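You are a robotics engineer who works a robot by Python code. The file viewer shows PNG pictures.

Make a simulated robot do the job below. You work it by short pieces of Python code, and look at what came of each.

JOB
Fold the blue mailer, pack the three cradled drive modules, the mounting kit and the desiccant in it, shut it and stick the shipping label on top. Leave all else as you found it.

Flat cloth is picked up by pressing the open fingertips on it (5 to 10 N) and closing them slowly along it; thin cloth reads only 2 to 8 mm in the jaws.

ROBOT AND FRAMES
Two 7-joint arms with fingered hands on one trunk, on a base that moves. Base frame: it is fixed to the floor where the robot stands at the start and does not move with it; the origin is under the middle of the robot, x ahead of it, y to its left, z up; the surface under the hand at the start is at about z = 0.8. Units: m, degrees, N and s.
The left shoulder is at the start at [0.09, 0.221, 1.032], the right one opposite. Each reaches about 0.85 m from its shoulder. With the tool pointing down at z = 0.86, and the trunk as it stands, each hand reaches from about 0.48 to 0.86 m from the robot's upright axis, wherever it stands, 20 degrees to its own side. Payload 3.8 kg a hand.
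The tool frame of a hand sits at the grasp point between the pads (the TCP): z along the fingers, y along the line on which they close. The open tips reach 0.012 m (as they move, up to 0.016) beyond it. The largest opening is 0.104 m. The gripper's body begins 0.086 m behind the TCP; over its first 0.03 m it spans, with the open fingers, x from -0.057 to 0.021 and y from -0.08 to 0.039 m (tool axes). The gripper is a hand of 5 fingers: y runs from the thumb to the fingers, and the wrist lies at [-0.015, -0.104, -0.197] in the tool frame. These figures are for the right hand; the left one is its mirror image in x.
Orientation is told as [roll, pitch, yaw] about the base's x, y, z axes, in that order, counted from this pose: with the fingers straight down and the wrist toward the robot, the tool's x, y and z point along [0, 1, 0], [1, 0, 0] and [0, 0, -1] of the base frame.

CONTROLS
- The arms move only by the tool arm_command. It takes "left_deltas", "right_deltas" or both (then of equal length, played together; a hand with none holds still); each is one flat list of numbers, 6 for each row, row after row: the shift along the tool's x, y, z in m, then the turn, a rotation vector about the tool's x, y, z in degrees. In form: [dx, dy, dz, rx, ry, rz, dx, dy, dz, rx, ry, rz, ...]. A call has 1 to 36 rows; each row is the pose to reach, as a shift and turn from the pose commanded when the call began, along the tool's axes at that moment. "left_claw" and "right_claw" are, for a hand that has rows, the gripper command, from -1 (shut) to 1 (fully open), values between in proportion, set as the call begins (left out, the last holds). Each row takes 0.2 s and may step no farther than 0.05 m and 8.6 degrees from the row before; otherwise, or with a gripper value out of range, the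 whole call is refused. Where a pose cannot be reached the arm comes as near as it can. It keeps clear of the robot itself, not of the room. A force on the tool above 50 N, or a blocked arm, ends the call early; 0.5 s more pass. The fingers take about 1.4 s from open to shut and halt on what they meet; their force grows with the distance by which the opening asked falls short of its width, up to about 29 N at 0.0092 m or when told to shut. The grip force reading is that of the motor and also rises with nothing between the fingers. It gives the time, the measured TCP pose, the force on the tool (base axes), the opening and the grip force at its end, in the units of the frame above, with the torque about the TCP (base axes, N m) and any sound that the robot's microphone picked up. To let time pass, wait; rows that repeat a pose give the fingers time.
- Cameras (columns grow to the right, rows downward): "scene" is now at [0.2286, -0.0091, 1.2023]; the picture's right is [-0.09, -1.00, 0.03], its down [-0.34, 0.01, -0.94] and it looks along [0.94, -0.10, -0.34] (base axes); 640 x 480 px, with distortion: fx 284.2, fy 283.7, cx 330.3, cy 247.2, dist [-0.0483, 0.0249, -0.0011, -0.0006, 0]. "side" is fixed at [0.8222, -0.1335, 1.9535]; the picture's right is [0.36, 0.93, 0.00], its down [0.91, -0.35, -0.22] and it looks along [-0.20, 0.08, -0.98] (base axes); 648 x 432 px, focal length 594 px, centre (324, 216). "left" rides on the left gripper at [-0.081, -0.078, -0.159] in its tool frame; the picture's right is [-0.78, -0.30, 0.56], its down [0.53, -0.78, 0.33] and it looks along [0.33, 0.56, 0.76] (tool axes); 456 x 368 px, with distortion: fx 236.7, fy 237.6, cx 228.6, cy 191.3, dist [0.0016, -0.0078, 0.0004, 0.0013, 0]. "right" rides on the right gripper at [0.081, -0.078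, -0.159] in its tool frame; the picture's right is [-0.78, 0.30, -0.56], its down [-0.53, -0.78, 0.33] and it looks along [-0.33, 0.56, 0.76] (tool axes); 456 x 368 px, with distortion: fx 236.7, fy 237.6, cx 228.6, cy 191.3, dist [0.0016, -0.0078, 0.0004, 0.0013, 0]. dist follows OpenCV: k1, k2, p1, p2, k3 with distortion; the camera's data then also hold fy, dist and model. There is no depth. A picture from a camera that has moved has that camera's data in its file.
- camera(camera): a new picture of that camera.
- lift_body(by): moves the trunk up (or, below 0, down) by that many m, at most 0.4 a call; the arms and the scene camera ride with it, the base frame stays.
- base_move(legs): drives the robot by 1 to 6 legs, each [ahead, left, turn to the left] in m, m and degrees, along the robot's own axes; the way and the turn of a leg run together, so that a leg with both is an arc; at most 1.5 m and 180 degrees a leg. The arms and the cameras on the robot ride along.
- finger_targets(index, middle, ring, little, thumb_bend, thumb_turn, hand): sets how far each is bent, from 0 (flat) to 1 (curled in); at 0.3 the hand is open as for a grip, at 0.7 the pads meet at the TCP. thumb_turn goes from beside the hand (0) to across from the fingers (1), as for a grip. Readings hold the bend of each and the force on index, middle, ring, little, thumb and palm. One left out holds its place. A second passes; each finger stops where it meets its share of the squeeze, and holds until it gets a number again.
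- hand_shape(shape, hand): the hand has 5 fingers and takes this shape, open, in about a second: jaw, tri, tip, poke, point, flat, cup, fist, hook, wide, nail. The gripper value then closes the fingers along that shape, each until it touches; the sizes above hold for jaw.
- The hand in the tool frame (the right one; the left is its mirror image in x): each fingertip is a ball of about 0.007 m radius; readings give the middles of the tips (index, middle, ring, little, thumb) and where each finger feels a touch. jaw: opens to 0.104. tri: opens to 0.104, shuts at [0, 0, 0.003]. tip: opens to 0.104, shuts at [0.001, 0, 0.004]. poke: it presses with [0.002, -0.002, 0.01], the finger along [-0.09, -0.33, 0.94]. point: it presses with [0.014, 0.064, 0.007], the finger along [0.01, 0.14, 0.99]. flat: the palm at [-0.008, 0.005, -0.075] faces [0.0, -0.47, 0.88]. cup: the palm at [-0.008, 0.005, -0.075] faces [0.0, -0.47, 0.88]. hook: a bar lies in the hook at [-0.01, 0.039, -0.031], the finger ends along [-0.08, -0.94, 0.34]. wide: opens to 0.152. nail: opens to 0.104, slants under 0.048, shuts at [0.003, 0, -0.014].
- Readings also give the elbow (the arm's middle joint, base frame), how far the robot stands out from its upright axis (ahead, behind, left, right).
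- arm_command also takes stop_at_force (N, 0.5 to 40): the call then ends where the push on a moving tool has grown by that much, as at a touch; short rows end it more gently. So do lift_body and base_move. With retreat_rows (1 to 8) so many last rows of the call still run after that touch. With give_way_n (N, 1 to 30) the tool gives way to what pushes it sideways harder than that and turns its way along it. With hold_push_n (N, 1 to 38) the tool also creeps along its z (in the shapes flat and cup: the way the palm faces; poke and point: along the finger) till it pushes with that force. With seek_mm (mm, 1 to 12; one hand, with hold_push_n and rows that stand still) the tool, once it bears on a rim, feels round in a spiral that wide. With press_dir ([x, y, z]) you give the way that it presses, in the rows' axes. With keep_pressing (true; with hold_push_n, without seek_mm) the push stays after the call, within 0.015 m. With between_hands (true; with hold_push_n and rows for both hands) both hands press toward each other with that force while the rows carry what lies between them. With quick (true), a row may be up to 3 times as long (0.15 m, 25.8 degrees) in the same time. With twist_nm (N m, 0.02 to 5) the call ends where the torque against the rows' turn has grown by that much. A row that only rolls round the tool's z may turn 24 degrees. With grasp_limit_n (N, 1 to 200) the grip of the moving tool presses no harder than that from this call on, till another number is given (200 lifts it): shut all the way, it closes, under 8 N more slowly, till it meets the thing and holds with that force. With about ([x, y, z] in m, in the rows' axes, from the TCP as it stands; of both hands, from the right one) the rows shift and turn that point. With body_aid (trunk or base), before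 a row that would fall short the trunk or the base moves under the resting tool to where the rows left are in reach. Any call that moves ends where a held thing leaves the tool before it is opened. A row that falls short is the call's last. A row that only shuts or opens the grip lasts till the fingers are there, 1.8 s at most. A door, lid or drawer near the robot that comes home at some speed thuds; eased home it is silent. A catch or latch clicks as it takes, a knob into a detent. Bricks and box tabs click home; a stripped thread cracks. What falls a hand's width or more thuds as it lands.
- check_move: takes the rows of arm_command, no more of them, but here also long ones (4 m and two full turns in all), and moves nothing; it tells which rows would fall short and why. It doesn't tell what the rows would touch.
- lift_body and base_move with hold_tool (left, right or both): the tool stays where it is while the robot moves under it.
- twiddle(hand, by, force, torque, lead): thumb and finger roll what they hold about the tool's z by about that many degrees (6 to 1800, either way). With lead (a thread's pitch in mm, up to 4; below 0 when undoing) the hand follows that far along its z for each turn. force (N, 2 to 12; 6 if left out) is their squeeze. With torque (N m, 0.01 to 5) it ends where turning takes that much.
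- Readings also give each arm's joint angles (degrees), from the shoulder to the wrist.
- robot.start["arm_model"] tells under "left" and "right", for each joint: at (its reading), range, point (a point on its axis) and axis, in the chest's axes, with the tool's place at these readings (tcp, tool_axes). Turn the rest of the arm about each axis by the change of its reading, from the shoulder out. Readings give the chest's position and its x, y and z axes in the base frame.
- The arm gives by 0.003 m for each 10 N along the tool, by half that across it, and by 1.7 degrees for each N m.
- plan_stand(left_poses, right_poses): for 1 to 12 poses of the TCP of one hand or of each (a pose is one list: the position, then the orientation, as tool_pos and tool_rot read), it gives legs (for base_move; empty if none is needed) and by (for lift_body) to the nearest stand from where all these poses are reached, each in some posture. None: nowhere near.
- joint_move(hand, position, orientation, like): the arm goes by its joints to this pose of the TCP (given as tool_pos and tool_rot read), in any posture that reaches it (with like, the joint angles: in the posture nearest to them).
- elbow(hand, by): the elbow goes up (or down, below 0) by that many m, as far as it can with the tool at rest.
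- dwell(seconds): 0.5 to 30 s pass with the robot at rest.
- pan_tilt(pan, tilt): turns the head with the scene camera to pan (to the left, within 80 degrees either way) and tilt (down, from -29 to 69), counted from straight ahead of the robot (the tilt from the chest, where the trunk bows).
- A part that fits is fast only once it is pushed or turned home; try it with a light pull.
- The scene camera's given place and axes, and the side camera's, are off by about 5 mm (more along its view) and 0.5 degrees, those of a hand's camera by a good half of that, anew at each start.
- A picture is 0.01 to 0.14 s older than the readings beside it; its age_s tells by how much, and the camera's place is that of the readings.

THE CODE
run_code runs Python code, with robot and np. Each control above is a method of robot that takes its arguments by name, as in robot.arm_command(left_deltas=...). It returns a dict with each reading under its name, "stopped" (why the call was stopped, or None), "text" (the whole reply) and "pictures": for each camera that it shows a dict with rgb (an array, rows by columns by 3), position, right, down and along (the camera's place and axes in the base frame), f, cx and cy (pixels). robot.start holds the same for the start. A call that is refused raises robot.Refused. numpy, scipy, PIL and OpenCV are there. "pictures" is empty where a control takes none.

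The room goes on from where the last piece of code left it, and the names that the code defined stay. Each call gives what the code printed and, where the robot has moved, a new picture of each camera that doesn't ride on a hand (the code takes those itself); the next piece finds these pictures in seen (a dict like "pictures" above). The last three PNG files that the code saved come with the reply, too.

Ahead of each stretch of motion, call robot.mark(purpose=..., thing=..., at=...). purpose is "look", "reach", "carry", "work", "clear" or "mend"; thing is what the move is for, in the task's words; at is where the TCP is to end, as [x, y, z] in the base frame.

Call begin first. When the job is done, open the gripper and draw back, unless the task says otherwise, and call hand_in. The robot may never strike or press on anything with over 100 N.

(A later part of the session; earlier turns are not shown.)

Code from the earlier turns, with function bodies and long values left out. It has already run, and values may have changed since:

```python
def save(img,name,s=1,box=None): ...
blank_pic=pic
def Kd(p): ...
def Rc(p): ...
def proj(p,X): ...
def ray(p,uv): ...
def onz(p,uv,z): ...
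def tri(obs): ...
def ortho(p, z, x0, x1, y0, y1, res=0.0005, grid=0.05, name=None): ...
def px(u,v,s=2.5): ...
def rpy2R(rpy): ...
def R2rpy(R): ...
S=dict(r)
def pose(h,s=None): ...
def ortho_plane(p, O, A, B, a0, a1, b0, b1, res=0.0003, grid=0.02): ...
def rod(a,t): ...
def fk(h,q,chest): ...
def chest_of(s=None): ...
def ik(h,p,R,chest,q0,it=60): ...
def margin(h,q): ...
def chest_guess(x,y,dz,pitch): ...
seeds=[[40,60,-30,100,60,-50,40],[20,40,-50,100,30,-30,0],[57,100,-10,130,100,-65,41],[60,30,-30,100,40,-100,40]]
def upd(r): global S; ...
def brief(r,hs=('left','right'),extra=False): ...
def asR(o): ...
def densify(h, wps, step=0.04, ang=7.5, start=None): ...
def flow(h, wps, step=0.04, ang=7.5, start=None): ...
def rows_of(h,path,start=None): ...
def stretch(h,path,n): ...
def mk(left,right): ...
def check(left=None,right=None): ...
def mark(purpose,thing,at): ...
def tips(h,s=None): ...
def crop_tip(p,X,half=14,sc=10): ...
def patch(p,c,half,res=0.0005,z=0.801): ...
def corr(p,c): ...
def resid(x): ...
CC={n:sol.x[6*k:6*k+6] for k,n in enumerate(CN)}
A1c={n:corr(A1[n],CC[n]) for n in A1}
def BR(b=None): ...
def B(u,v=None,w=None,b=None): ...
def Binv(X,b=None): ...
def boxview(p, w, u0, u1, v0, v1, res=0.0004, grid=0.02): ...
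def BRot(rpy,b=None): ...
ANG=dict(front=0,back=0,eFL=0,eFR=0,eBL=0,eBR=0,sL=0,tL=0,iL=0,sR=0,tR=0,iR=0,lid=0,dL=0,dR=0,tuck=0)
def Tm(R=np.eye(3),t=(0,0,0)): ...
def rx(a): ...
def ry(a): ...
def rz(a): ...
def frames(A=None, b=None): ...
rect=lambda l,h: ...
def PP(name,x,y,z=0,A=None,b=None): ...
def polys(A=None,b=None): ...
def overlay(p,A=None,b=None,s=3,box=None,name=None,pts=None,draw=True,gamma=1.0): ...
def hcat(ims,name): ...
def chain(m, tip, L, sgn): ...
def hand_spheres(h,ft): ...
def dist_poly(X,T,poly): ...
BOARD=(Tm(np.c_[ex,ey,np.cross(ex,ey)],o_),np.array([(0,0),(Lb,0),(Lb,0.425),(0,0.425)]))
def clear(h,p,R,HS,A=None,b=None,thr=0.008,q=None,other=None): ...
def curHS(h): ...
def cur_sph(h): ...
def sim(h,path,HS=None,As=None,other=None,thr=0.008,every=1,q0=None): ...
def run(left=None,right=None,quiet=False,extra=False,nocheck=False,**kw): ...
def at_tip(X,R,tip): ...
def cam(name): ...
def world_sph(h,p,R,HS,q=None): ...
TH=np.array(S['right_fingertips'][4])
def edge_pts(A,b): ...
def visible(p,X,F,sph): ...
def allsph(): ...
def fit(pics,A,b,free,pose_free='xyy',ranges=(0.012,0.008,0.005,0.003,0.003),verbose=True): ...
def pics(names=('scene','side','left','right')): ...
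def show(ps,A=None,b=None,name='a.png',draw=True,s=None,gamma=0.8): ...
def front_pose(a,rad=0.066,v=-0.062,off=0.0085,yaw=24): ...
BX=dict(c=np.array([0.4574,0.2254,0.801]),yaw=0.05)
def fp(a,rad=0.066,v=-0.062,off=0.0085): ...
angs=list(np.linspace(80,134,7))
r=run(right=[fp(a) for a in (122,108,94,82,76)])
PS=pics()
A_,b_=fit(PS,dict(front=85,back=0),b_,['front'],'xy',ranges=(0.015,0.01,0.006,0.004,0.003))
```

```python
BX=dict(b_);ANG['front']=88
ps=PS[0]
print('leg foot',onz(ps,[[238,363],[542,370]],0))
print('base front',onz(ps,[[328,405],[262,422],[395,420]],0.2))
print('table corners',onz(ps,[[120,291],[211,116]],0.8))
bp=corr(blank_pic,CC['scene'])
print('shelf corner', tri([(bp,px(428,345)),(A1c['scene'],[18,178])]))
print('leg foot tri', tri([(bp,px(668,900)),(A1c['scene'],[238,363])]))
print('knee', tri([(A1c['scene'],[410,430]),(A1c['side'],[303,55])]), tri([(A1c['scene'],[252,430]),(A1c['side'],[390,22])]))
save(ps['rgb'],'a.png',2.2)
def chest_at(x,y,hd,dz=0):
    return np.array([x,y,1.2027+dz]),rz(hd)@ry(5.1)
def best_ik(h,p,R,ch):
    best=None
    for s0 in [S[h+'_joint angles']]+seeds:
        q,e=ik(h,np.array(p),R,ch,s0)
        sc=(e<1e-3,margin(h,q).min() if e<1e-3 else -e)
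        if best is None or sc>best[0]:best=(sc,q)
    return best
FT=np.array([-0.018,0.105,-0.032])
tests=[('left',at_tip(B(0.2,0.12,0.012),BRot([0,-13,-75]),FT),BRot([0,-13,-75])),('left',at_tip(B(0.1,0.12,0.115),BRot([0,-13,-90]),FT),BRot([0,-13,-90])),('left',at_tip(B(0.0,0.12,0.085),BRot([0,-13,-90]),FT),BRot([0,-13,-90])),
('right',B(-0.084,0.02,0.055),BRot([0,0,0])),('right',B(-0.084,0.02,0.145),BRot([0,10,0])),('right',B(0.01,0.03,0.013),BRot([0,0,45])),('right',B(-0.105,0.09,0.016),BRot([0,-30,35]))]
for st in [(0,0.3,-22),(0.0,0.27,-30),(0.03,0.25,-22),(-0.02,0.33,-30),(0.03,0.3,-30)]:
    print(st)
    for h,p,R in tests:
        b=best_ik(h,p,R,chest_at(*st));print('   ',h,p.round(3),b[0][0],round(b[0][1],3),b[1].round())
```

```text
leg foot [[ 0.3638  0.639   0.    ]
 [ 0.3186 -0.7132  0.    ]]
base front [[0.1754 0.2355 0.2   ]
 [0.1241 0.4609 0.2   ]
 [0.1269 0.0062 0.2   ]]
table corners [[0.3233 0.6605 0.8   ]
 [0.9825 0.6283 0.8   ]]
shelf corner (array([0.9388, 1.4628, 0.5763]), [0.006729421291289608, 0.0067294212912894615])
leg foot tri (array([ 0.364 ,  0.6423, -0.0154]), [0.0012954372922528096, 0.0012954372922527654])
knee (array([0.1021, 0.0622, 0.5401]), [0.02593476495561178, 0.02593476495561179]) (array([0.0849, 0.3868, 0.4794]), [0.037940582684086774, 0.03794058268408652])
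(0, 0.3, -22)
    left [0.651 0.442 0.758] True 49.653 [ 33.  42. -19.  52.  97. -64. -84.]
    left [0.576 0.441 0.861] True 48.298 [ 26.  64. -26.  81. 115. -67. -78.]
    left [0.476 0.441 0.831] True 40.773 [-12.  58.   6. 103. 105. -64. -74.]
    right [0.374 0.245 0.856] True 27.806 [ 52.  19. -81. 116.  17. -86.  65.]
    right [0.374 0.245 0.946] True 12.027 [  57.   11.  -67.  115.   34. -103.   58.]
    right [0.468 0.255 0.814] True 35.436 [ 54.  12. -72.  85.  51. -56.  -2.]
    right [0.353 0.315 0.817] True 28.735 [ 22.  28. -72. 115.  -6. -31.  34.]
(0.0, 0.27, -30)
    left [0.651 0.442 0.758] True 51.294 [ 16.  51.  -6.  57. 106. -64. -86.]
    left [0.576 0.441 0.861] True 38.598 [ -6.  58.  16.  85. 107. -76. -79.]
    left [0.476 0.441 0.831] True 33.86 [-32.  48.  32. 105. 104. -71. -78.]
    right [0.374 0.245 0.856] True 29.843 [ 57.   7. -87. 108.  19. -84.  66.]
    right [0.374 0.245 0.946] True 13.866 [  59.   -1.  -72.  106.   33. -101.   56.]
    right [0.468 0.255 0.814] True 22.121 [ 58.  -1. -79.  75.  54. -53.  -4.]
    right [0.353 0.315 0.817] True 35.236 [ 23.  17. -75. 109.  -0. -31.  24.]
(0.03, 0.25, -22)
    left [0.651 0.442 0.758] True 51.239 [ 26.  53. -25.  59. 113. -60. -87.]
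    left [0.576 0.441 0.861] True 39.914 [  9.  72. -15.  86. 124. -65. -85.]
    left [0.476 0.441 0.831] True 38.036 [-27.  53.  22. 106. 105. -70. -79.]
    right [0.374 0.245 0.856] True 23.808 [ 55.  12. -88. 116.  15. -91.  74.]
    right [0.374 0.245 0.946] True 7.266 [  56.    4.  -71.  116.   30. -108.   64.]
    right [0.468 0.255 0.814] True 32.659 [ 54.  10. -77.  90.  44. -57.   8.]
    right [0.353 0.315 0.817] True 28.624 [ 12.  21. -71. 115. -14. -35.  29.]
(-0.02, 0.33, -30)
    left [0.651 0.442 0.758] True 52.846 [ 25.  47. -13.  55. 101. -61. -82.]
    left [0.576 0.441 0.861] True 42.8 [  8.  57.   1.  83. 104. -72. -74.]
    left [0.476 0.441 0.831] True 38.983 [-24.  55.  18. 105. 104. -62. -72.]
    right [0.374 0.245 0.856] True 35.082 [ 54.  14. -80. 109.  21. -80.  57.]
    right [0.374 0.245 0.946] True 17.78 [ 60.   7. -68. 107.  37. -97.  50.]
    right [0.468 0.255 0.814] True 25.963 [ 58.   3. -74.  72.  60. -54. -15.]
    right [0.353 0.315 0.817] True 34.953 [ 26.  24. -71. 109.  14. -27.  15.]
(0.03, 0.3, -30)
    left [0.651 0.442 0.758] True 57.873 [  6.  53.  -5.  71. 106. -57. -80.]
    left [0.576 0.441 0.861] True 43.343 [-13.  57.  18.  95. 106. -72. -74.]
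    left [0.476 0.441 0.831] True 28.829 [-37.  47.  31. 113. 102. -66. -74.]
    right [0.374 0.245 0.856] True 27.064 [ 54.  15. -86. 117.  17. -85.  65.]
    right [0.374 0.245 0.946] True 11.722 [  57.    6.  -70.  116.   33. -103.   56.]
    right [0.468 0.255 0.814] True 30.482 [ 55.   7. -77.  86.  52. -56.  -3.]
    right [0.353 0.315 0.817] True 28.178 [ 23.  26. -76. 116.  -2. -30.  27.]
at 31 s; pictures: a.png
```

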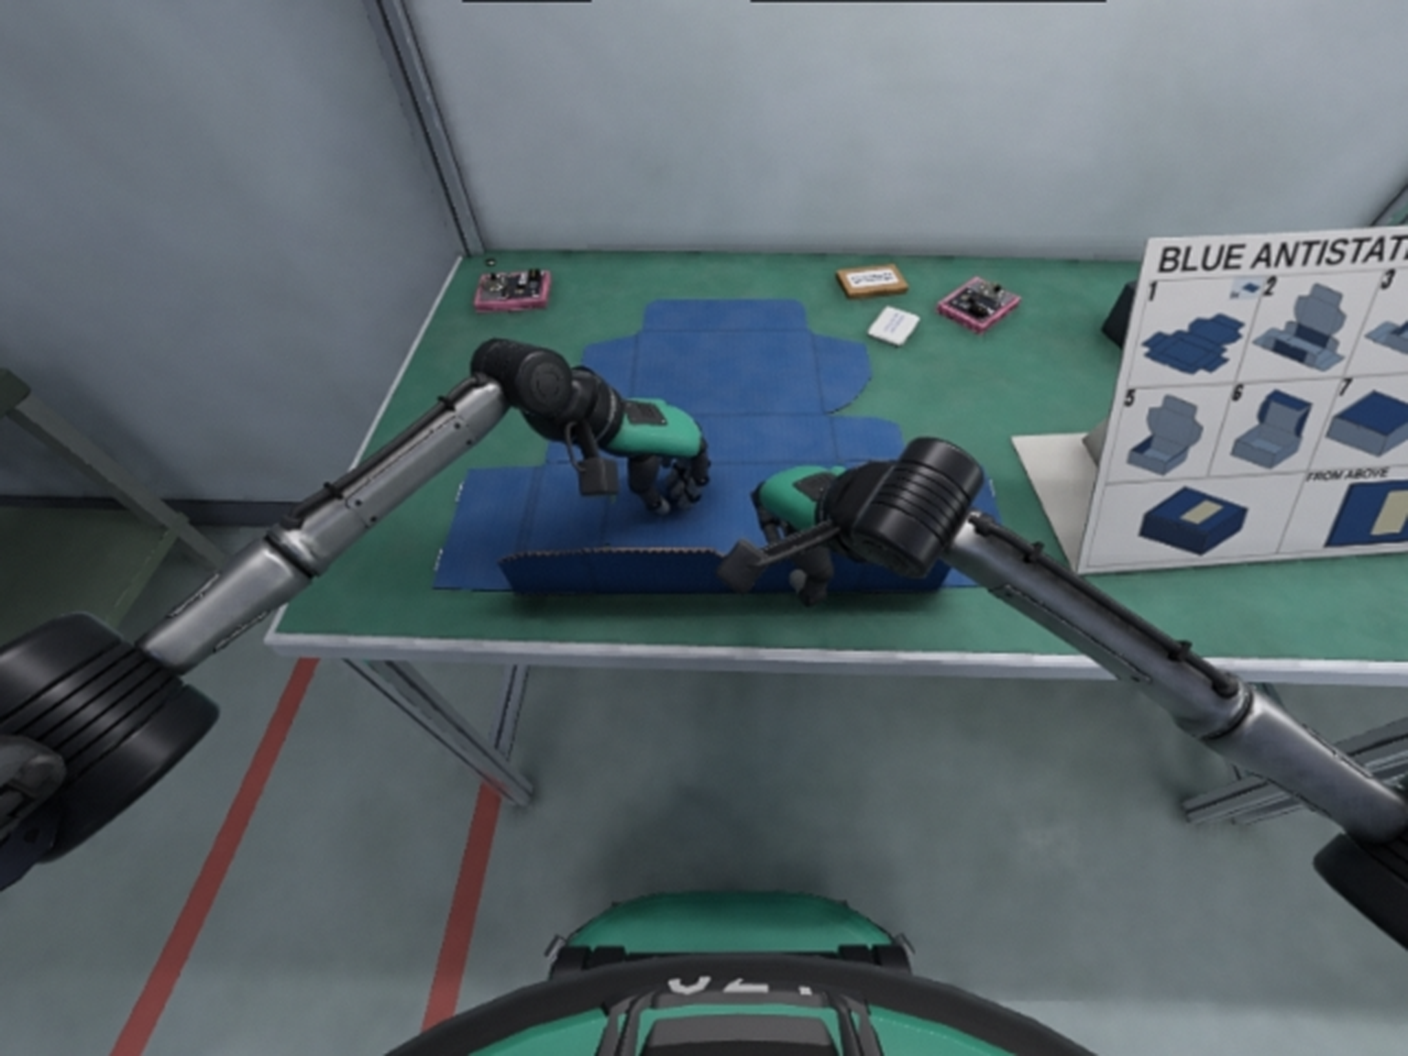

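```python
pl,Rl=pose('left');pr_,Rr=pose('right')
Lp=flow('left',[(pl+[0,0.005,0.04],Rl),(B(0.06,0.20,0.08),BRot([0,-8,-72]))])
Rp=flow('right',[(pr_+[0.003,0.01,0.035],Rr),(B(-0.084,0.012,0.115),BRot([0,0,5]))])
sim('left',Lp);sim('right',Rp)
mark('reach','blue mailer lid side and front wall',Lp[-1][0])
r=run(Lp,Rp)
r=upd(robot.base_move(legs=[[0.068,0.033,-22]],hold_tool='both'));brief(r);print(r['robot x, y, heading'])
r=upd(robot.hand_shape(shape='flat',hand='left'));brief(r,['left'],True)
r=upd(robot.hand_shape(shape='jaw',hand='right'));brief(r,['right'],True)
r=upd(robot.pan_tilt(pan=15,tilt=46))
PS=pics();A_,b_=fit(PS,{},BX,['front','back'],'xy')
show([PS[0],PS[2]],A_,b_)
```

```text
4 [0.06 0.2  0.08] e0 j6:43 
3 [-0.084  0.012  0.115] e0 j6:16 
t 32.8 stopped: None
  > left joints allow a turn about the tool's z of: [40.0, -160.0]
  > right joints allow a turn about the tool's z of: [30.0, -230.0]
  left [0.5178, 0.4266, 0.8678] [-0.5, -8.1, -72.1] F [0.4, 0.1, 0.1] T [-0.03, 0.02, 0.03] op 0.0092 g 0.1 ff [0.1, 0.1, 0.0, 0.0, 0.0, 0.1] q [50.2, 36.6, -37.0, 67.3, 89.8, -72.4, -64.4]
  right [0.3764, 0.2379, 0.9147] [0.0, 0.3, 5.3] F [-0.1, -0.3, 0.3] T [-0.02, 0.03, -0.04] op 0.0334 g 0.1 ff [0.0, 0.1, 0.0, 0.0, 0.0, 0.0] q [39.3, 16.8, -53.9, 116.9, 9.9, -99.1, 52.9]
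t 35.9 stopped: None
  > cut short: leg 1
  left [0.5169, 0.4274, 0.8691] [-0.4, -8.0, -72.4] F [-0.3, 0.4, -0.1] T [0.02, -0.02, -0.01] op 0.0092 g 0.1 ff [0.1, 0.0, 0.1, 0.0, 0.0, 0.0] q [4.9, 76.7, -15.1, 101.7, 111.7, -47.6, -58.3]
  right [0.3766, 0.2397, 0.9163] [-0.1, -0.1, 4.9] F [0.9, -0.5, 0.0] T [0.0, 0.02, 0.02] op 0.0334 g 0.0 ff [0.0, 0.0, 0.0, 0.1, 0.0, 0.0] q [40.5, 7.8, -64.8, 117.3, 9.2, -98.3, 49.6]
[0.0018, 0.2446, -17.1]
t 36.8 stopped: None
  left [0.517, 0.4276, 0.8691] [-0.3, -8.0, -72.2] F [-0.4, -0.9, 0.1] T [0.01, -0.03, 0.02] op 0.0961 g 0.0 ff [0.0, 0.0, 0.1, 0.0, 0.0, 0.0] q [5.0, 76.7, -15.1, 101.7, 111.7, -47.7, -58.3]
    bend [0.02, 0.05, 0.03, 0.11, 0.33, 0.11] tips [[-0.0108, 0.0945, -0.0234], [0.0106, 0.0995, -0.0118], [0.0319, 0.0932, -0.0182], [0.056, 0.069, -0.0291], [-0.0453, 0.0555, -0.0471]]
t 37.7 stopped: None
  right [0.3768, 0.2399, 0.9159] [-0.1, 0.0, 5.0] F [0.4, -0.1, 0.5] T [-0.05, -0.01, -0.01] op 0.0918 g 0.0 ff [0.0, 0.0, 0.0, 0.0, 0.0, 0.0] q [40.5, 7.8, -64.8, 117.3, 9.2, -98.3, 49.5]
    bend [0.32, 0.35, 0.36, 0.4, 0.36, 0.99] tips [[0.0057, 0.0587, 0.0028], [-0.0113, 0.0528, 0.004], [-0.0279, 0.0503, 0.0026], [-0.0443, 0.0499, -0.0152], [-0.0003, -0.0582, 0.0028]]
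c [0.458  0.2257 0.801 ] yaw 0.05 tilt [0. 0. 0.] {'front': 87.6, 'back': 0.3} n [208, 466, 202, 212] med 0.41
at 39 s; pictures: scene, side, a.png
```

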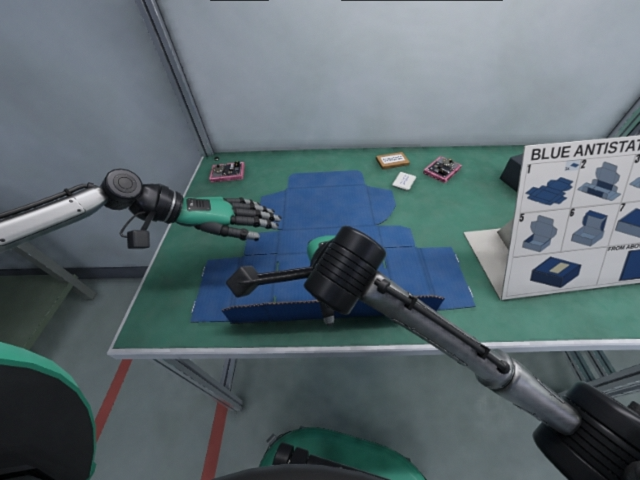

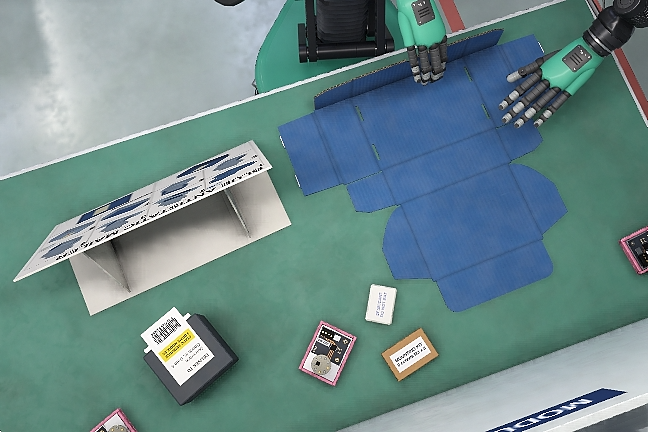

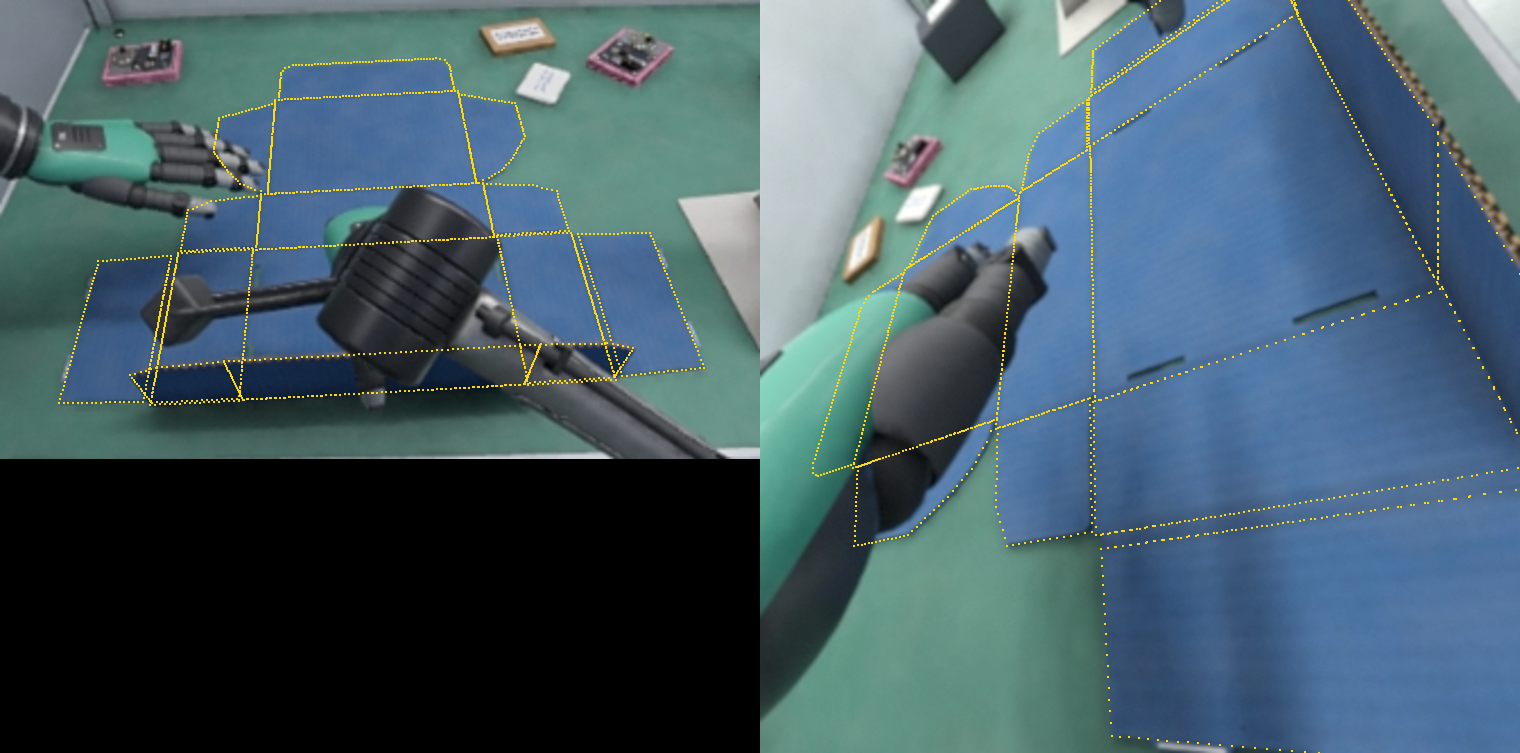

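```python
print(S['left_fingertips'],S['left_bend'],S['right_fingertips'])
r=upd(robot.finger_targets(hand='left',thumb_bend=0.85,thumb_turn=0.15));brief(r,['left'],True)
PS=pics();print(S['left_fingertips'],S['left_bend'])
X=cur_sph('left')[0]
hcat([overlay(PS[0],s=4,box=(90,150,300,290),pts=X,draw=False),overlay(PS[1],s=4,box=(470,0,648,140),pts=X,draw=False)],'a.png')
hcat([overlay(PS[2],s=1.7,box=(0,0,456,368),draw=False),overlay(PS[3],s=1.7,box=(0,0,456,368),draw=False)],'b.png')
```

```text
[[-0.0111, 0.0956, -0.0246], [0.011, 0.1059, -0.0193], [0.0322, 0.098, -0.0248], [0.0546, 0.075, -0.0358], [-0.0413, 0.0565, -0.0466]] [0.0, 0.0, 0.0, 0.01, 0.7, 0.0] [[0.0057, 0.0587, 0.0028], [-0.0104, 0.0586, 0.0038], [-0.0268, 0.0592, 0.0004], [-0.0434, 0.0555, -0.0188], [0.0, -0.0586, 0.0014]]
t 42.9 stopped: None
  left [0.5176, 0.4263, 0.8695] [-0.3, -8.0, -72.2] F [-0.4, 0.1, 0.4] T [0.01, -0.01, 0.02] op 0.072 g 0.1 ff [0.0, 0.0, 0.1, 0.1, 0.0, 0.1] q [5.2, 76.6, -15.3, 101.8, 111.5, -47.8, -58.0]
    bend [0.0, 0.0, 0.0, 0.01, 0.83, 0.2] tips [[-0.0111, 0.0956, -0.0246], [0.011, 0.1059, -0.0193], [0.0322, 0.098, -0.0248], [0.0546, 0.075, -0.0358], [-0.0639, 0.0295, -0.0434]]
[[-0.0111, 0.0956, -0.0246], [0.011, 0.1059, -0.0193], [0.0322, 0.098, -0.0248], [0.0546, 0.075, -0.0358], [-0.0639, 0.0295, -0.0434]] [0.0, 0.0, 0.0, 0.01, 0.83, 0.2]
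at 43 s; pictures: scene, side, a.png, b.png
```

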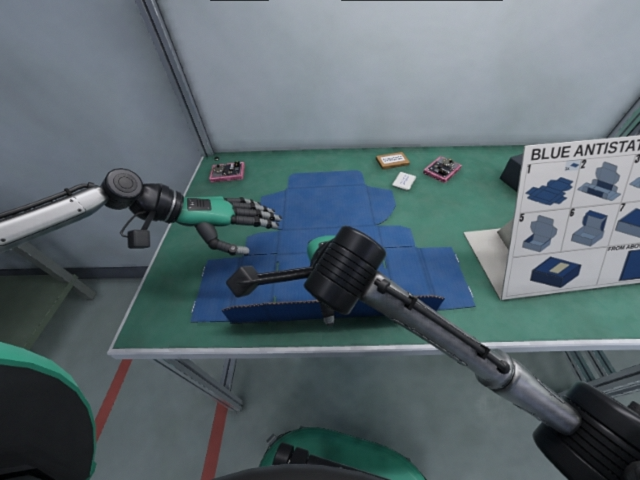

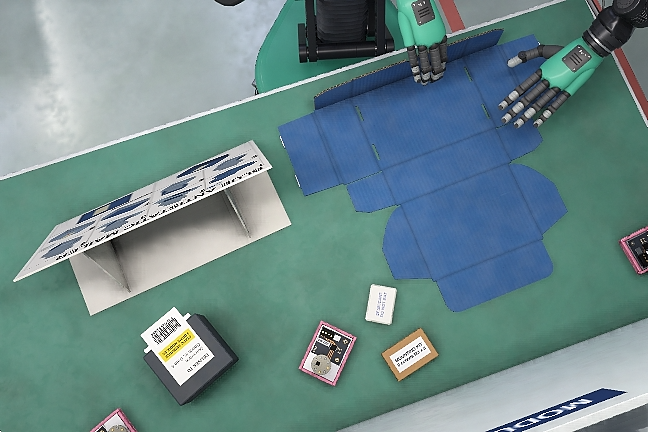

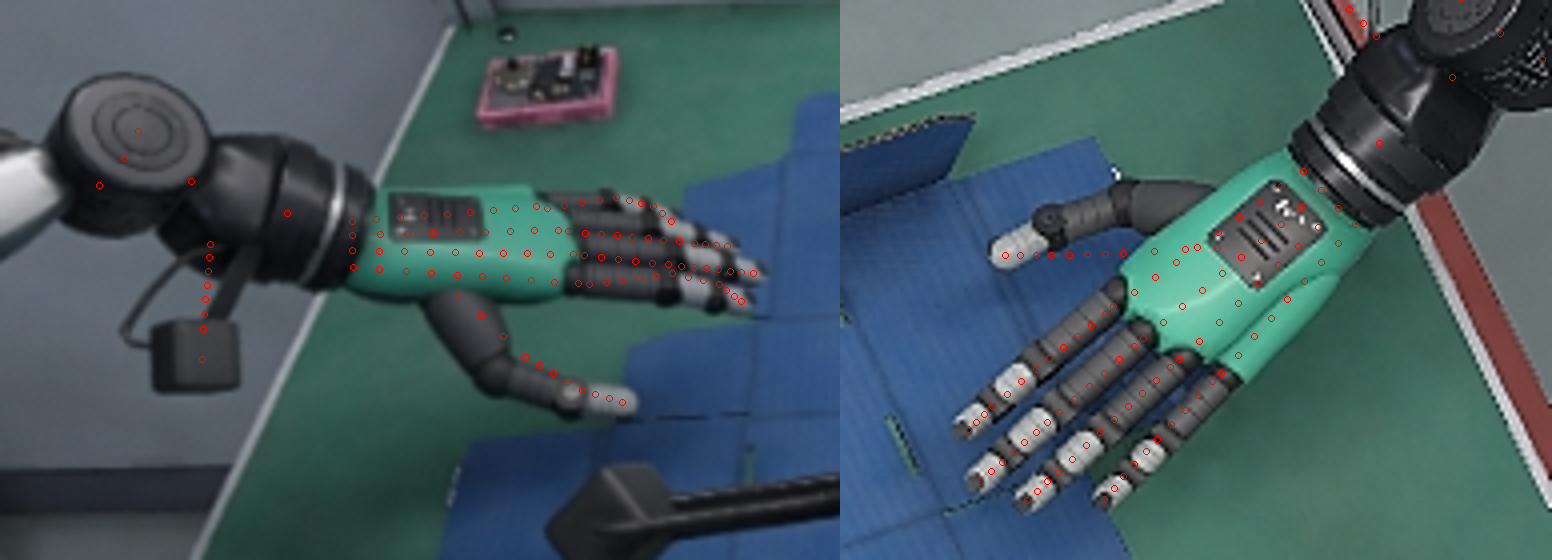

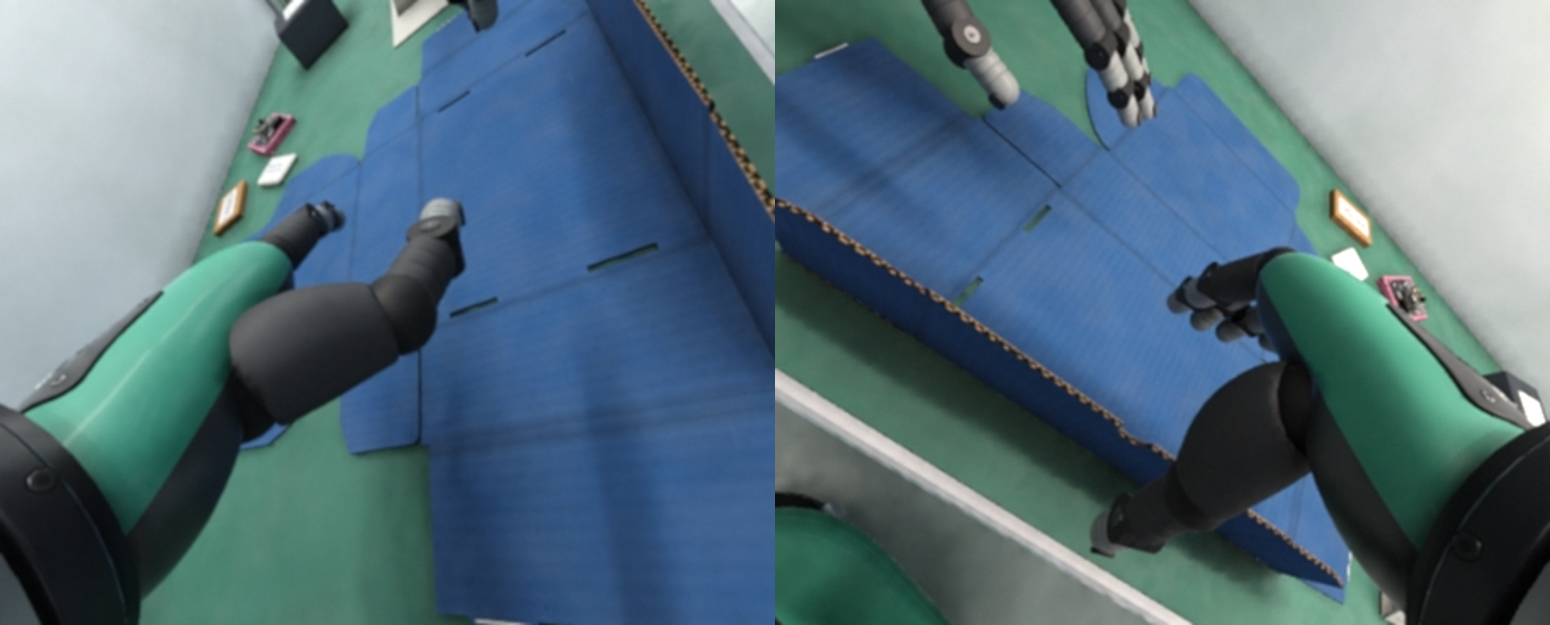

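```python
r=upd(robot.finger_targets(hand='left',thumb_bend=0.3,thumb_turn=0.05));brief(r,['left'],True)
PS=pics();print(S['left_fingertips'],S['left_bend'])
X=cur_sph('left')[0]
hcat([overlay(PS[0],s=4,box=(90,150,300,290),pts=X,draw=False),overlay(PS[1],s=4,box=(470,0,648,140),pts=X,draw=False)],'a.png')
```

```text
t 46.2 stopped: None
  left [0.5175, 0.4263, 0.8694] [-0.3, -8.0, -72.2] F [-0.1, -0.2, -0.9] T [-0.02, 0.0, 0.01] op 0.1465 g 0.0 ff [0.1, 0.0, 0.0, 0.1, 0.0, 0.0] q [5.2, 76.6, -15.3, 101.7, 111.5, -47.8, -58.0]
    bend [0.0, 0.0, 0.0, 0.01, 0.33, 0.09] tips [[-0.0111, 0.0956, -0.0246], [0.011, 0.1059, -0.0193], [0.0322, 0.098, -0.0248], [0.0546, 0.075, -0.0358], [-0.1057, -0.0266, -0.0712]]
[[-0.0111, 0.0956, -0.0246], [0.011, 0.1059, -0.0193], [0.0322, 0.098, -0.0248], [0.0546, 0.075, -0.0358], [-0.1057, -0.0266, -0.0712]] [0.0, 0.0, 0.0, 0.01, 0.33, 0.09]
at 47 s; pictures: scene, side, a.png
```

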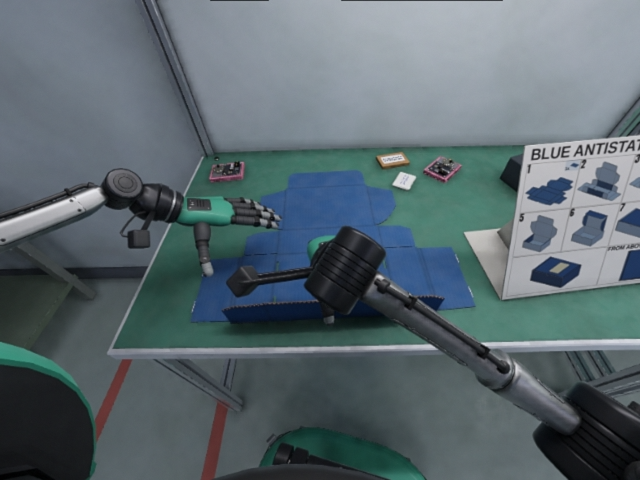

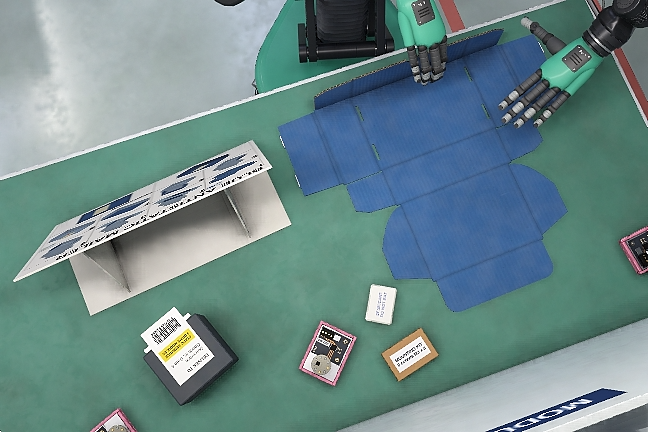

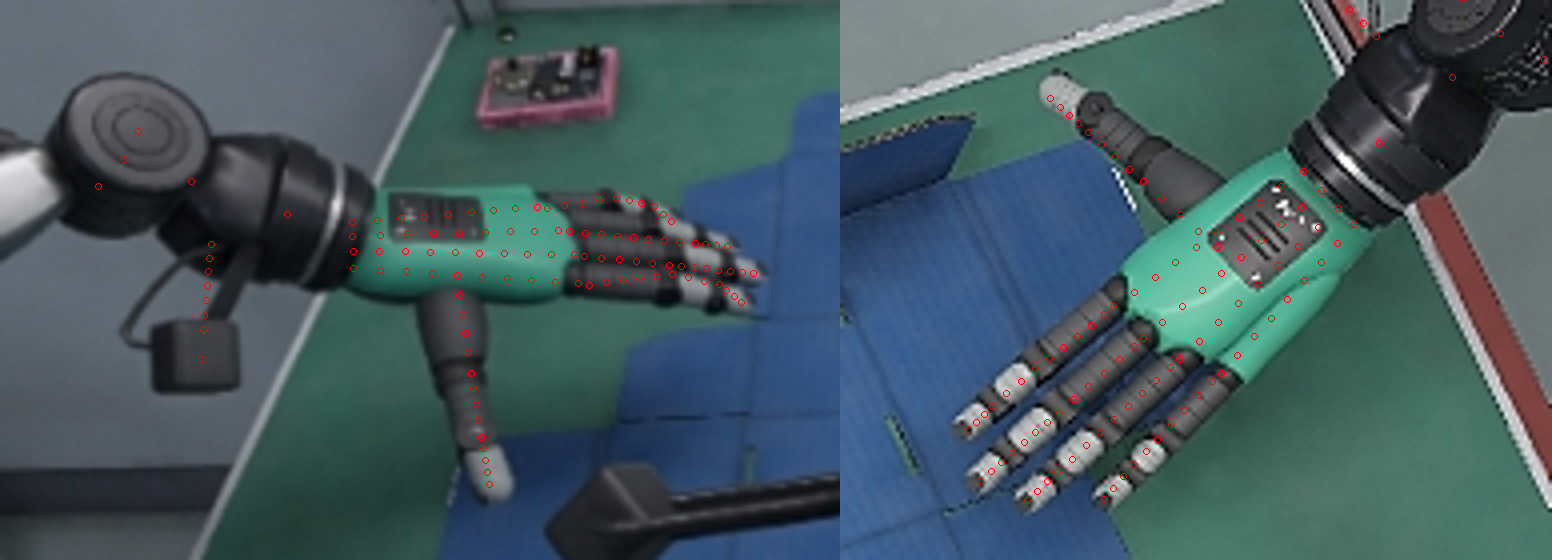

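```python
BX=dict(b_);ANG['front']=87.6
IL=np.array(S['left_fingertips'][0])
def lidpose(a,r,v,slope,yaw,roll=0,off=0.0085,b=None):
    X=PP('back',r,v,-off,dict(back=a),b)
    R=BR(b)@ry(-roll)@rpy2R([0,slope-28,yaw]);return at_tip(X,R,IL),R
tests=[('left',*lidpose(0,0.15,0.20,17,-80,off=-0.012)),('left',*lidpose(3,0.15,0.125,15,-80,off=-0.003)),('left',*lidpose(45,0.125,0.12,8,-88)),('left',*lidpose(90,0.115,0.12,8,-90)),('left',*lidpose(142,0.115,0.12,10,-90)),
('right',B(-0.084,0.025,0.055),BRot([0,0,0])),('right',B(-0.084,0.025,0.145),BRot([0,5,0])),('right',B(0.01,0.03,0.013),BRot([0,0,35])),('right',B(-0.105,0.09,0.016),BRot([0,-30,25])),
('left',B(0,0.3,0.04),BRot([0,-35,-90])),('left',B(0,0.124,0.04),BRot([0,0,-90])),('left',B(0,0.18,0.15),BRot([0,0,-90]))]
for st in [(0.02,0.39,-38),(0.04,0.39,-38),(0.04,0.36,-32)]:
    print(st)
    for h,p,R in tests:
        b=best_ik(h,p,R,chest_at(*st));print('   ',h,p.round(3),b[0][0],round(b[0][1],3),b[1].round())
def p6(p,R): return [float(x) for x in np.r_[p,R2rpy(R)]]
print(robot.plan_stand(left_poses=[p6(p,R) for h,p,R in tests if h=='left'],right_poses=[p6(p,R) for h,p,R in tests if h=='right'])['text'])
```

```text
(0.02, 0.39, -38)
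    left [0.687 0.516 0.772] True 51.112 [  8.  55.   1.  61. 107. -64. -84.]
    left [0.687 0.439 0.767] True 57.03 [ 15.  51.  -7.  64. 104. -58. -78.]
    left [0.645 0.428 0.829] True 51.467 [  3.  54.   4.  78. 110. -64. -79.]
    left [0.562 0.427 0.861] True 41.647 [-22.  52.  22. 102. 108. -61. -71.]
    left [0.468 0.429 0.827] True 25.746 [-13. 109. -39. 118.  39.  27.  24.]
    right [0.374 0.251 0.856] True 29.45 [ 23.   7. -55. 115.   6. -84.  22.]
    right [0.374 0.251 0.946] True 27.223 [ 66.  16. -75. 116.  41. -88.  51.]
    right [0.468 0.256 0.814] True 30.043 [ 56.   7. -74.  81.  54. -55.  -7.]
    right [0.353 0.316 0.817] True 28.231 [ 24.  30. -72. 116.   4. -28.  25.]
    left [0.458 0.526 0.841] True 39.172 [ -4. 107. -65. 105.  40.  64.  14.]
    left [0.458 0.35  0.841] True 18.723 [ 13.  85. -37. 125.  80. -35. -18.]
    left [0.458 0.406 0.951] True 8.551 [ 28. 115. -44. 135. 121. -29. -41.]
(0.04, 0.39, -38)
    left [0.687 0.516 0.772] True 53.756 [ -0.  56.   5.  68. 108. -61. -82.]
    left [0.687 0.439 0.767] True 59.086 [  8.  53.  -5.  71. 105. -55. -76.]
    left [0.645 0.428 0.829] True 53.43 [ -4.  54.   8.  84. 111. -61. -78.]
    left [0.562 0.427 0.861] True 37.157 [-26.  51.  25. 107. 107. -59. -70.]
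    left [0.468 0.429 0.827] True 22.183 [-10. 109. -43. 122.  42.  26.  18.]
    right [0.374 0.251 0.856] True 25.205 [ 20.  10. -55. 119.   5. -84.  22.]
    right [0.374 0.251 0.946] True 23.007 [ 65.  18. -75. 121.  41. -89.  53.]
    right [0.468 0.256 0.814] True 33.418 [ 54.  10. -75.  86.  53. -56.  -5.]
    right [0.353 0.316 0.817] True 24.979 [ 23.  33. -74. 119.  -0. -27.  28.]
    left [0.458 0.526 0.841] True 35.891 [ -6. 109. -66. 108.  42.  64.  10.]
    left [0.458 0.35  0.841] True 15.084 [ 11.  86. -37. 129.  75. -33. -12.]
    left [0.458 0.406 0.951] True 4.482 [ 65. 109. -75. 140. 104. -40. -29.]
(0.04, 0.36, -32)
    left [0.687 0.516 0.772] True 48.769 [ 14.  53.  -5.  61. 104. -66. -85.]
    left [0.687 0.439 0.767] True 54.799 [ 19.  49. -11.  65. 101. -60. -79.]
    left [0.645 0.428 0.829] True 49.078 [  8.  53.  -1.  79. 109. -66. -80.]
    left [0.562 0.427 0.861] True 41.342 [-17.  54.  17. 103. 108. -62. -72.]
    left [0.468 0.429 0.827] True 25.568 [-40.  50.  23. 118. 105. -52. -73.]
    right [0.374 0.251 0.856] True 22.473 [ 16.   9. -54. 122.  -1. -87.  26.]
    right [0.374 0.251 0.946] True 19.991 [ 63.  19. -74. 124.  37. -94.  59.]
    right [0.468 0.256 0.814] True 37.143 [ 52.  14. -74.  92.  47. -57.   4.]
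    right [0.353 0.316 0.817] True 23.0 [  9.  30. -65. 121.  -5. -30.  23.]
    left [0.458 0.526 0.841] True 40.106 [ -4. 106. -61. 104.  33.  63.  18.]
    left [0.458 0.35  0.841] True 17.403 [ 15.  81. -38. 127.  79. -39. -22.]
    left [0.458 0.406 0.951] True 7.651 [ 25. 112. -39. 136. 120. -31. -43.]
legs: [[0.0, 0.15, 0.0], [0.0, 0.0, -15.0]]
by: -0.1
at 49 s; pictures: scene, side
```

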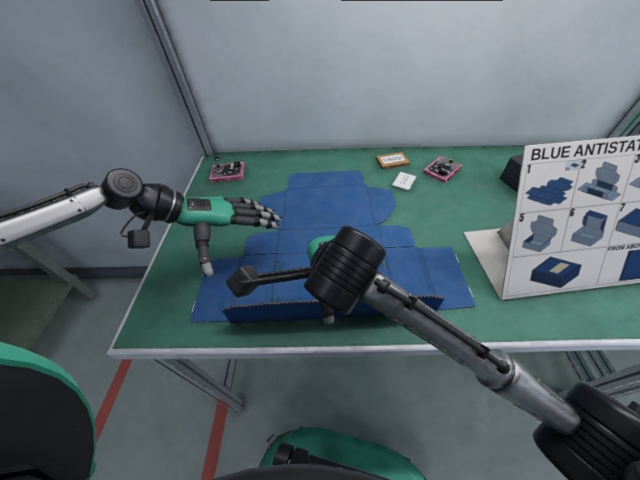

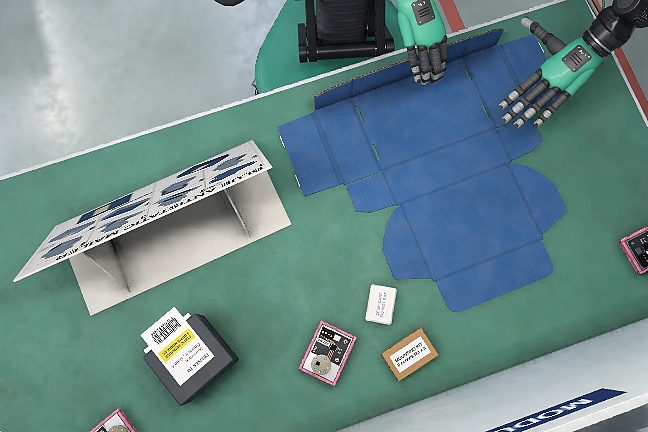

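```python
for st in [(0.002,0.245,-17),(0.0,0.32,-26),(-0.01,0.34,-30),(-0.02,0.36,-30)]:
    o=[]
    for h,p,R in tests:
        b=best_ik(h,p,R,chest_at(*st));o.append('%s%.0f/%.0f'%(h[0],b[0][1] if b[0][0] else b[0][1]*1000,b[1][3]))
    print(st,o)
```

```text
(0.002, 0.245, -17) ['l-34/4', 'l-21/24', 'l32/34', 'l40/75', 'l44/96', 'r24/113', 'r9/116', 'r34/89', 'r31/113', 'l39/75', 'l33/111', 'l27/117']
(0.0, 0.32, -26) ['l18/20', 'l32/34', 'l43/57', 'l44/87', 'l38/106', 'r29/115', 'r16/117', 'r33/85', 'r28/116', 'l51/90', 'l28/116', 'l20/124']
(-0.01, 0.34, -30) ['l25/27', 'l35/37', 'l45/59', 'l46/88', 'l37/107', 'r33/111', 'r19/113', 'r30/79', 'r31/113', 'l50/92', 'l28/116', 'l19/125']
(-0.02, 0.36, -30) ['l18/20', 'l29/31', 'l45/55', 'l47/86', 'l38/106', 'r34/110', 'r21/112', 'r30/77', 'r32/112', 'l52/92', 'l31/113', 'l22/122']
at 49 s; pictures: none, as the robot has not moved
```

```python
mark('reach','blue mailer lid side',lidpose(0,0.15,0.212,17,-80,off=-0.012)[0])
r=upd(robot.base_move(legs=[[-0.033,0.084,-13]],hold_tool='both'));brief(r);print(r['robot x, y, heading'])
r=upd(robot.pan_tilt(pan=12,tilt=46))
PS=pics();A_,b_=fit(PS,{},BX,['front'],'xy');BX=dict(b_)
pA=lidpose(0,0.15,0.214,17,-80,off=-0.0125)
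Lp=flow('left',[lidpose(0,0.12,0.205,18,-78,off=-0.05),pA])
Rp=flow('right',[(B(-0.0865,0.025,0.056),BRot([0,0,0]))],step=0.02)
sim('left',Lp);sim('right',Rp);check(Lp,Rp);
```

```text
t 51.6 stopped: None
  left [0.5167, 0.4277, 0.8686] [-0.1, -8.1, -72.4] F [-0.5, -0.4, 0.4] T [-0.01, 0.01, 0.02] op 0.1514 g 0.1 ff [0.0, 0.1, 0.0, 0.0, 0.0, 0.1] q [3.0, 104.0, -33.9, 115.2, 148.1, -16.8, -73.4]
  right [0.3762, 0.2404, 0.9149] [-0.2, 0.1, 5.0] F [-0.9, 0.3, -0.7] T [0.0, -0.01, -0.01] op 0.0942 g 0.0 ff [0.0, 0.1, 0.0, 0.1, 0.0, 0.1] q [41.9, 11.3, -62.4, 117.0, 18.5, -90.6, 38.0]
[0.0012, 0.3326, -30.4]
c [0.458  0.2253 0.801 ] yaw 0.08 tilt [0. 0. 0.] {'front': 87.9} n [199, 466, 150, 207] med 0.47
5 [ 0.23   0.304 -0.029] e0 j4:28 index3-table:8 middle3-table:4
2 [-0.086  0.025  0.056] e0 j6:30 
6 rows: every row is in reach
left fingertips at the last pose, as now bent (base frame): [[0.691, 0.439, 0.813], [0.716, 0.433, 0.81], [0.735, 0.445, 0.814], [0.753, 0.473, 0.821], [0.574, 0.555, 0.838]]
right fingertips at the last pose, as now bent (base frame): [[0.429, 0.256, 0.855], [0.43, 0.239, 0.854], [0.431, 0.223, 0.858], [0.427, 0.207, 0.877], [0.312, 0.25, 0.857]]
at 55 s; pictures: scene, side
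```

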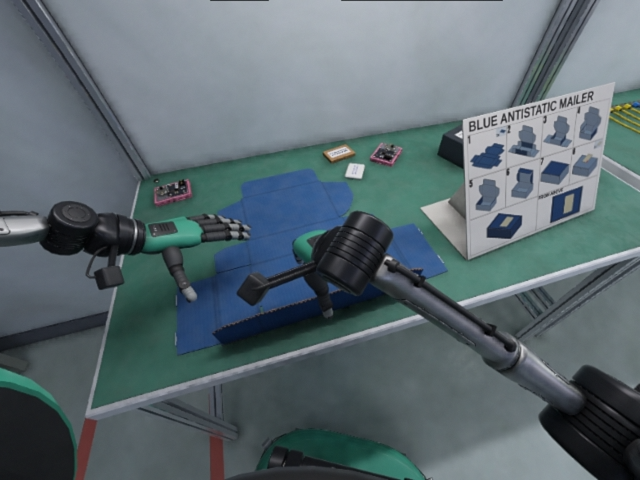

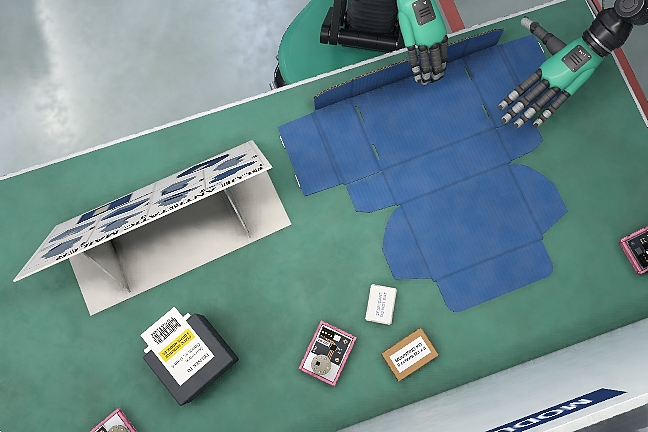

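```python
bpic=PS[0]
r=run(Lp,Rp,right_claw=0.0)
mark('work','blue mailer front wall (lift to open a gap under the lid)',B(-0.067,0.025,0.139))
r=run(right=[pose('right')],right_claw=-1,grasp_limit_n=10,extra=True)
r=run(right=flow('right',[(B(-0.078,0.025,0.097),BRot([0,3,0])),(B(-0.067,0.025,0.139),BRot([0,7,0]))],step=0.016))
PS=pics()
b0=dict(BX);b0['tilt']=ry(12.5);b0['c']=BX['c']+[0.006,0,0.066]
A_,b_=fit(PS,dict(front=85,back=2,lid=3,tuck=2),b0,['front','back','lid','tuck','dL','sL'],'all',ranges=(0.02,0.012,0.008,0.005,0.003,0.003))
show([PS[0],PS[2]],A_,b_)
print([PP('dL',x,y,0,A_,b_) for x,y in[(0,-0.07),(0.069,-0.073),(0.069,-0.134)]],tips('left'))
# board, rectified
ortho_plane(bpic,BOARD[0][:3,3],BOARD[0][:3,1],BOARD[0][:3,0],-0.01,0.44,-0.01,0.31,res=0.0004,grid=0).save('b.png')
```

```text
t 59.1 stopped: None
  > left joints allow a turn about the tool's z of: [0.0, -50.0]
  > right joints allow a turn about the tool's z of: [50.0, -220.0]
  left [0.6863, 0.5288, 0.7722] [-0.2, -11.0, -79.7] F [0.7, 0.8, -0.7] T [0.03, 0.01, 0.0] op 0.1515 g 0.1 ff [0.0, 0.0, 0.1, 0.0, 0.0, 0.1] q [43.1, 52.8, -34.4, 30.9, 117.3, -71.7, -99.5]
  right [0.3725, 0.2495, 0.8571] [-0.2, 0.1, 0.0] F [-0.9, -0.5, 0.9] T [0.02, 0.01, -0.01] op 0.0515 g 0.0 ff [0.0, 0.0, 0.0, 0.0, 0.2, 0.1] q [36.6, 11.7, -67.0, 113.1, 9.9, -85.5, 43.5]
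t 61.9 stopped: None
  > right joints allow a turn about the tool's z of: [50.0, -220.0]
  right [0.3728, 0.2497, 0.8567] [-0.1, 0.3, 0.3] F [0.4, 0.5, -0.3] T [-0.01, -0.02, 0.09] op 0.0001 g 10.0 ff [4.4, 1.7, 3.1, 0.2, 9.3, 0.1] q [36.7, 11.7, -67.1, 113.1, 9.9, -85.4, 43.4]
    bend [0.71, 0.71, 0.71, 0.72, 0.68, 1.0] tips [[0.006, 0.0022, 0.0037], [-0.0108, 0.0035, 0.0039], [-0.0281, 0.0024, 0.0006], [-0.0427, 0.0022, -0.0118], [-0.0005, -0.011, 0.0039]]
t 63.5 stopped: None
  > right joints allow a turn about the tool's z of: [30.0, -160.0]
  right [0.3903, 0.2496, 0.9418] [0.0, 6.9, -0.3] F [-0.1, 0.6, -1.2] T [0.01, -0.01, 0.01] op 0.0001 g 10.0 ff [5.9, 1.6, 1.8, 0.0, 9.0, 0.0] q [50.6, 4.3, -62.3, 109.2, 25.5, -99.3, 44.1]
c [0.4611 0.2207 0.8656] yaw -4.21 tilt [-0.1 11.4  0. ] {'front': 85.3, 'back': 3.7, 'lid': -0.8, 'tuck': -1.0, 'dL': -1.7, 'sL': 1.4} n [143, 514, 125, 214] med 0.43
[array([0.6986, 0.321 , 0.8288]), array([0.7063, 0.3896, 0.8263]), array([0.7665, 0.3851, 0.8172])] [[0.6913 0.4388 0.8145]
 [0.7152 0.4322 0.8111]
 [0.7345 0.4447 0.8149]
 [0.7522 0.4729 0.8213]
 [0.5736 0.5539 0.8393]]
at 63 s; pictures: scene, side, a.png, b.png
```

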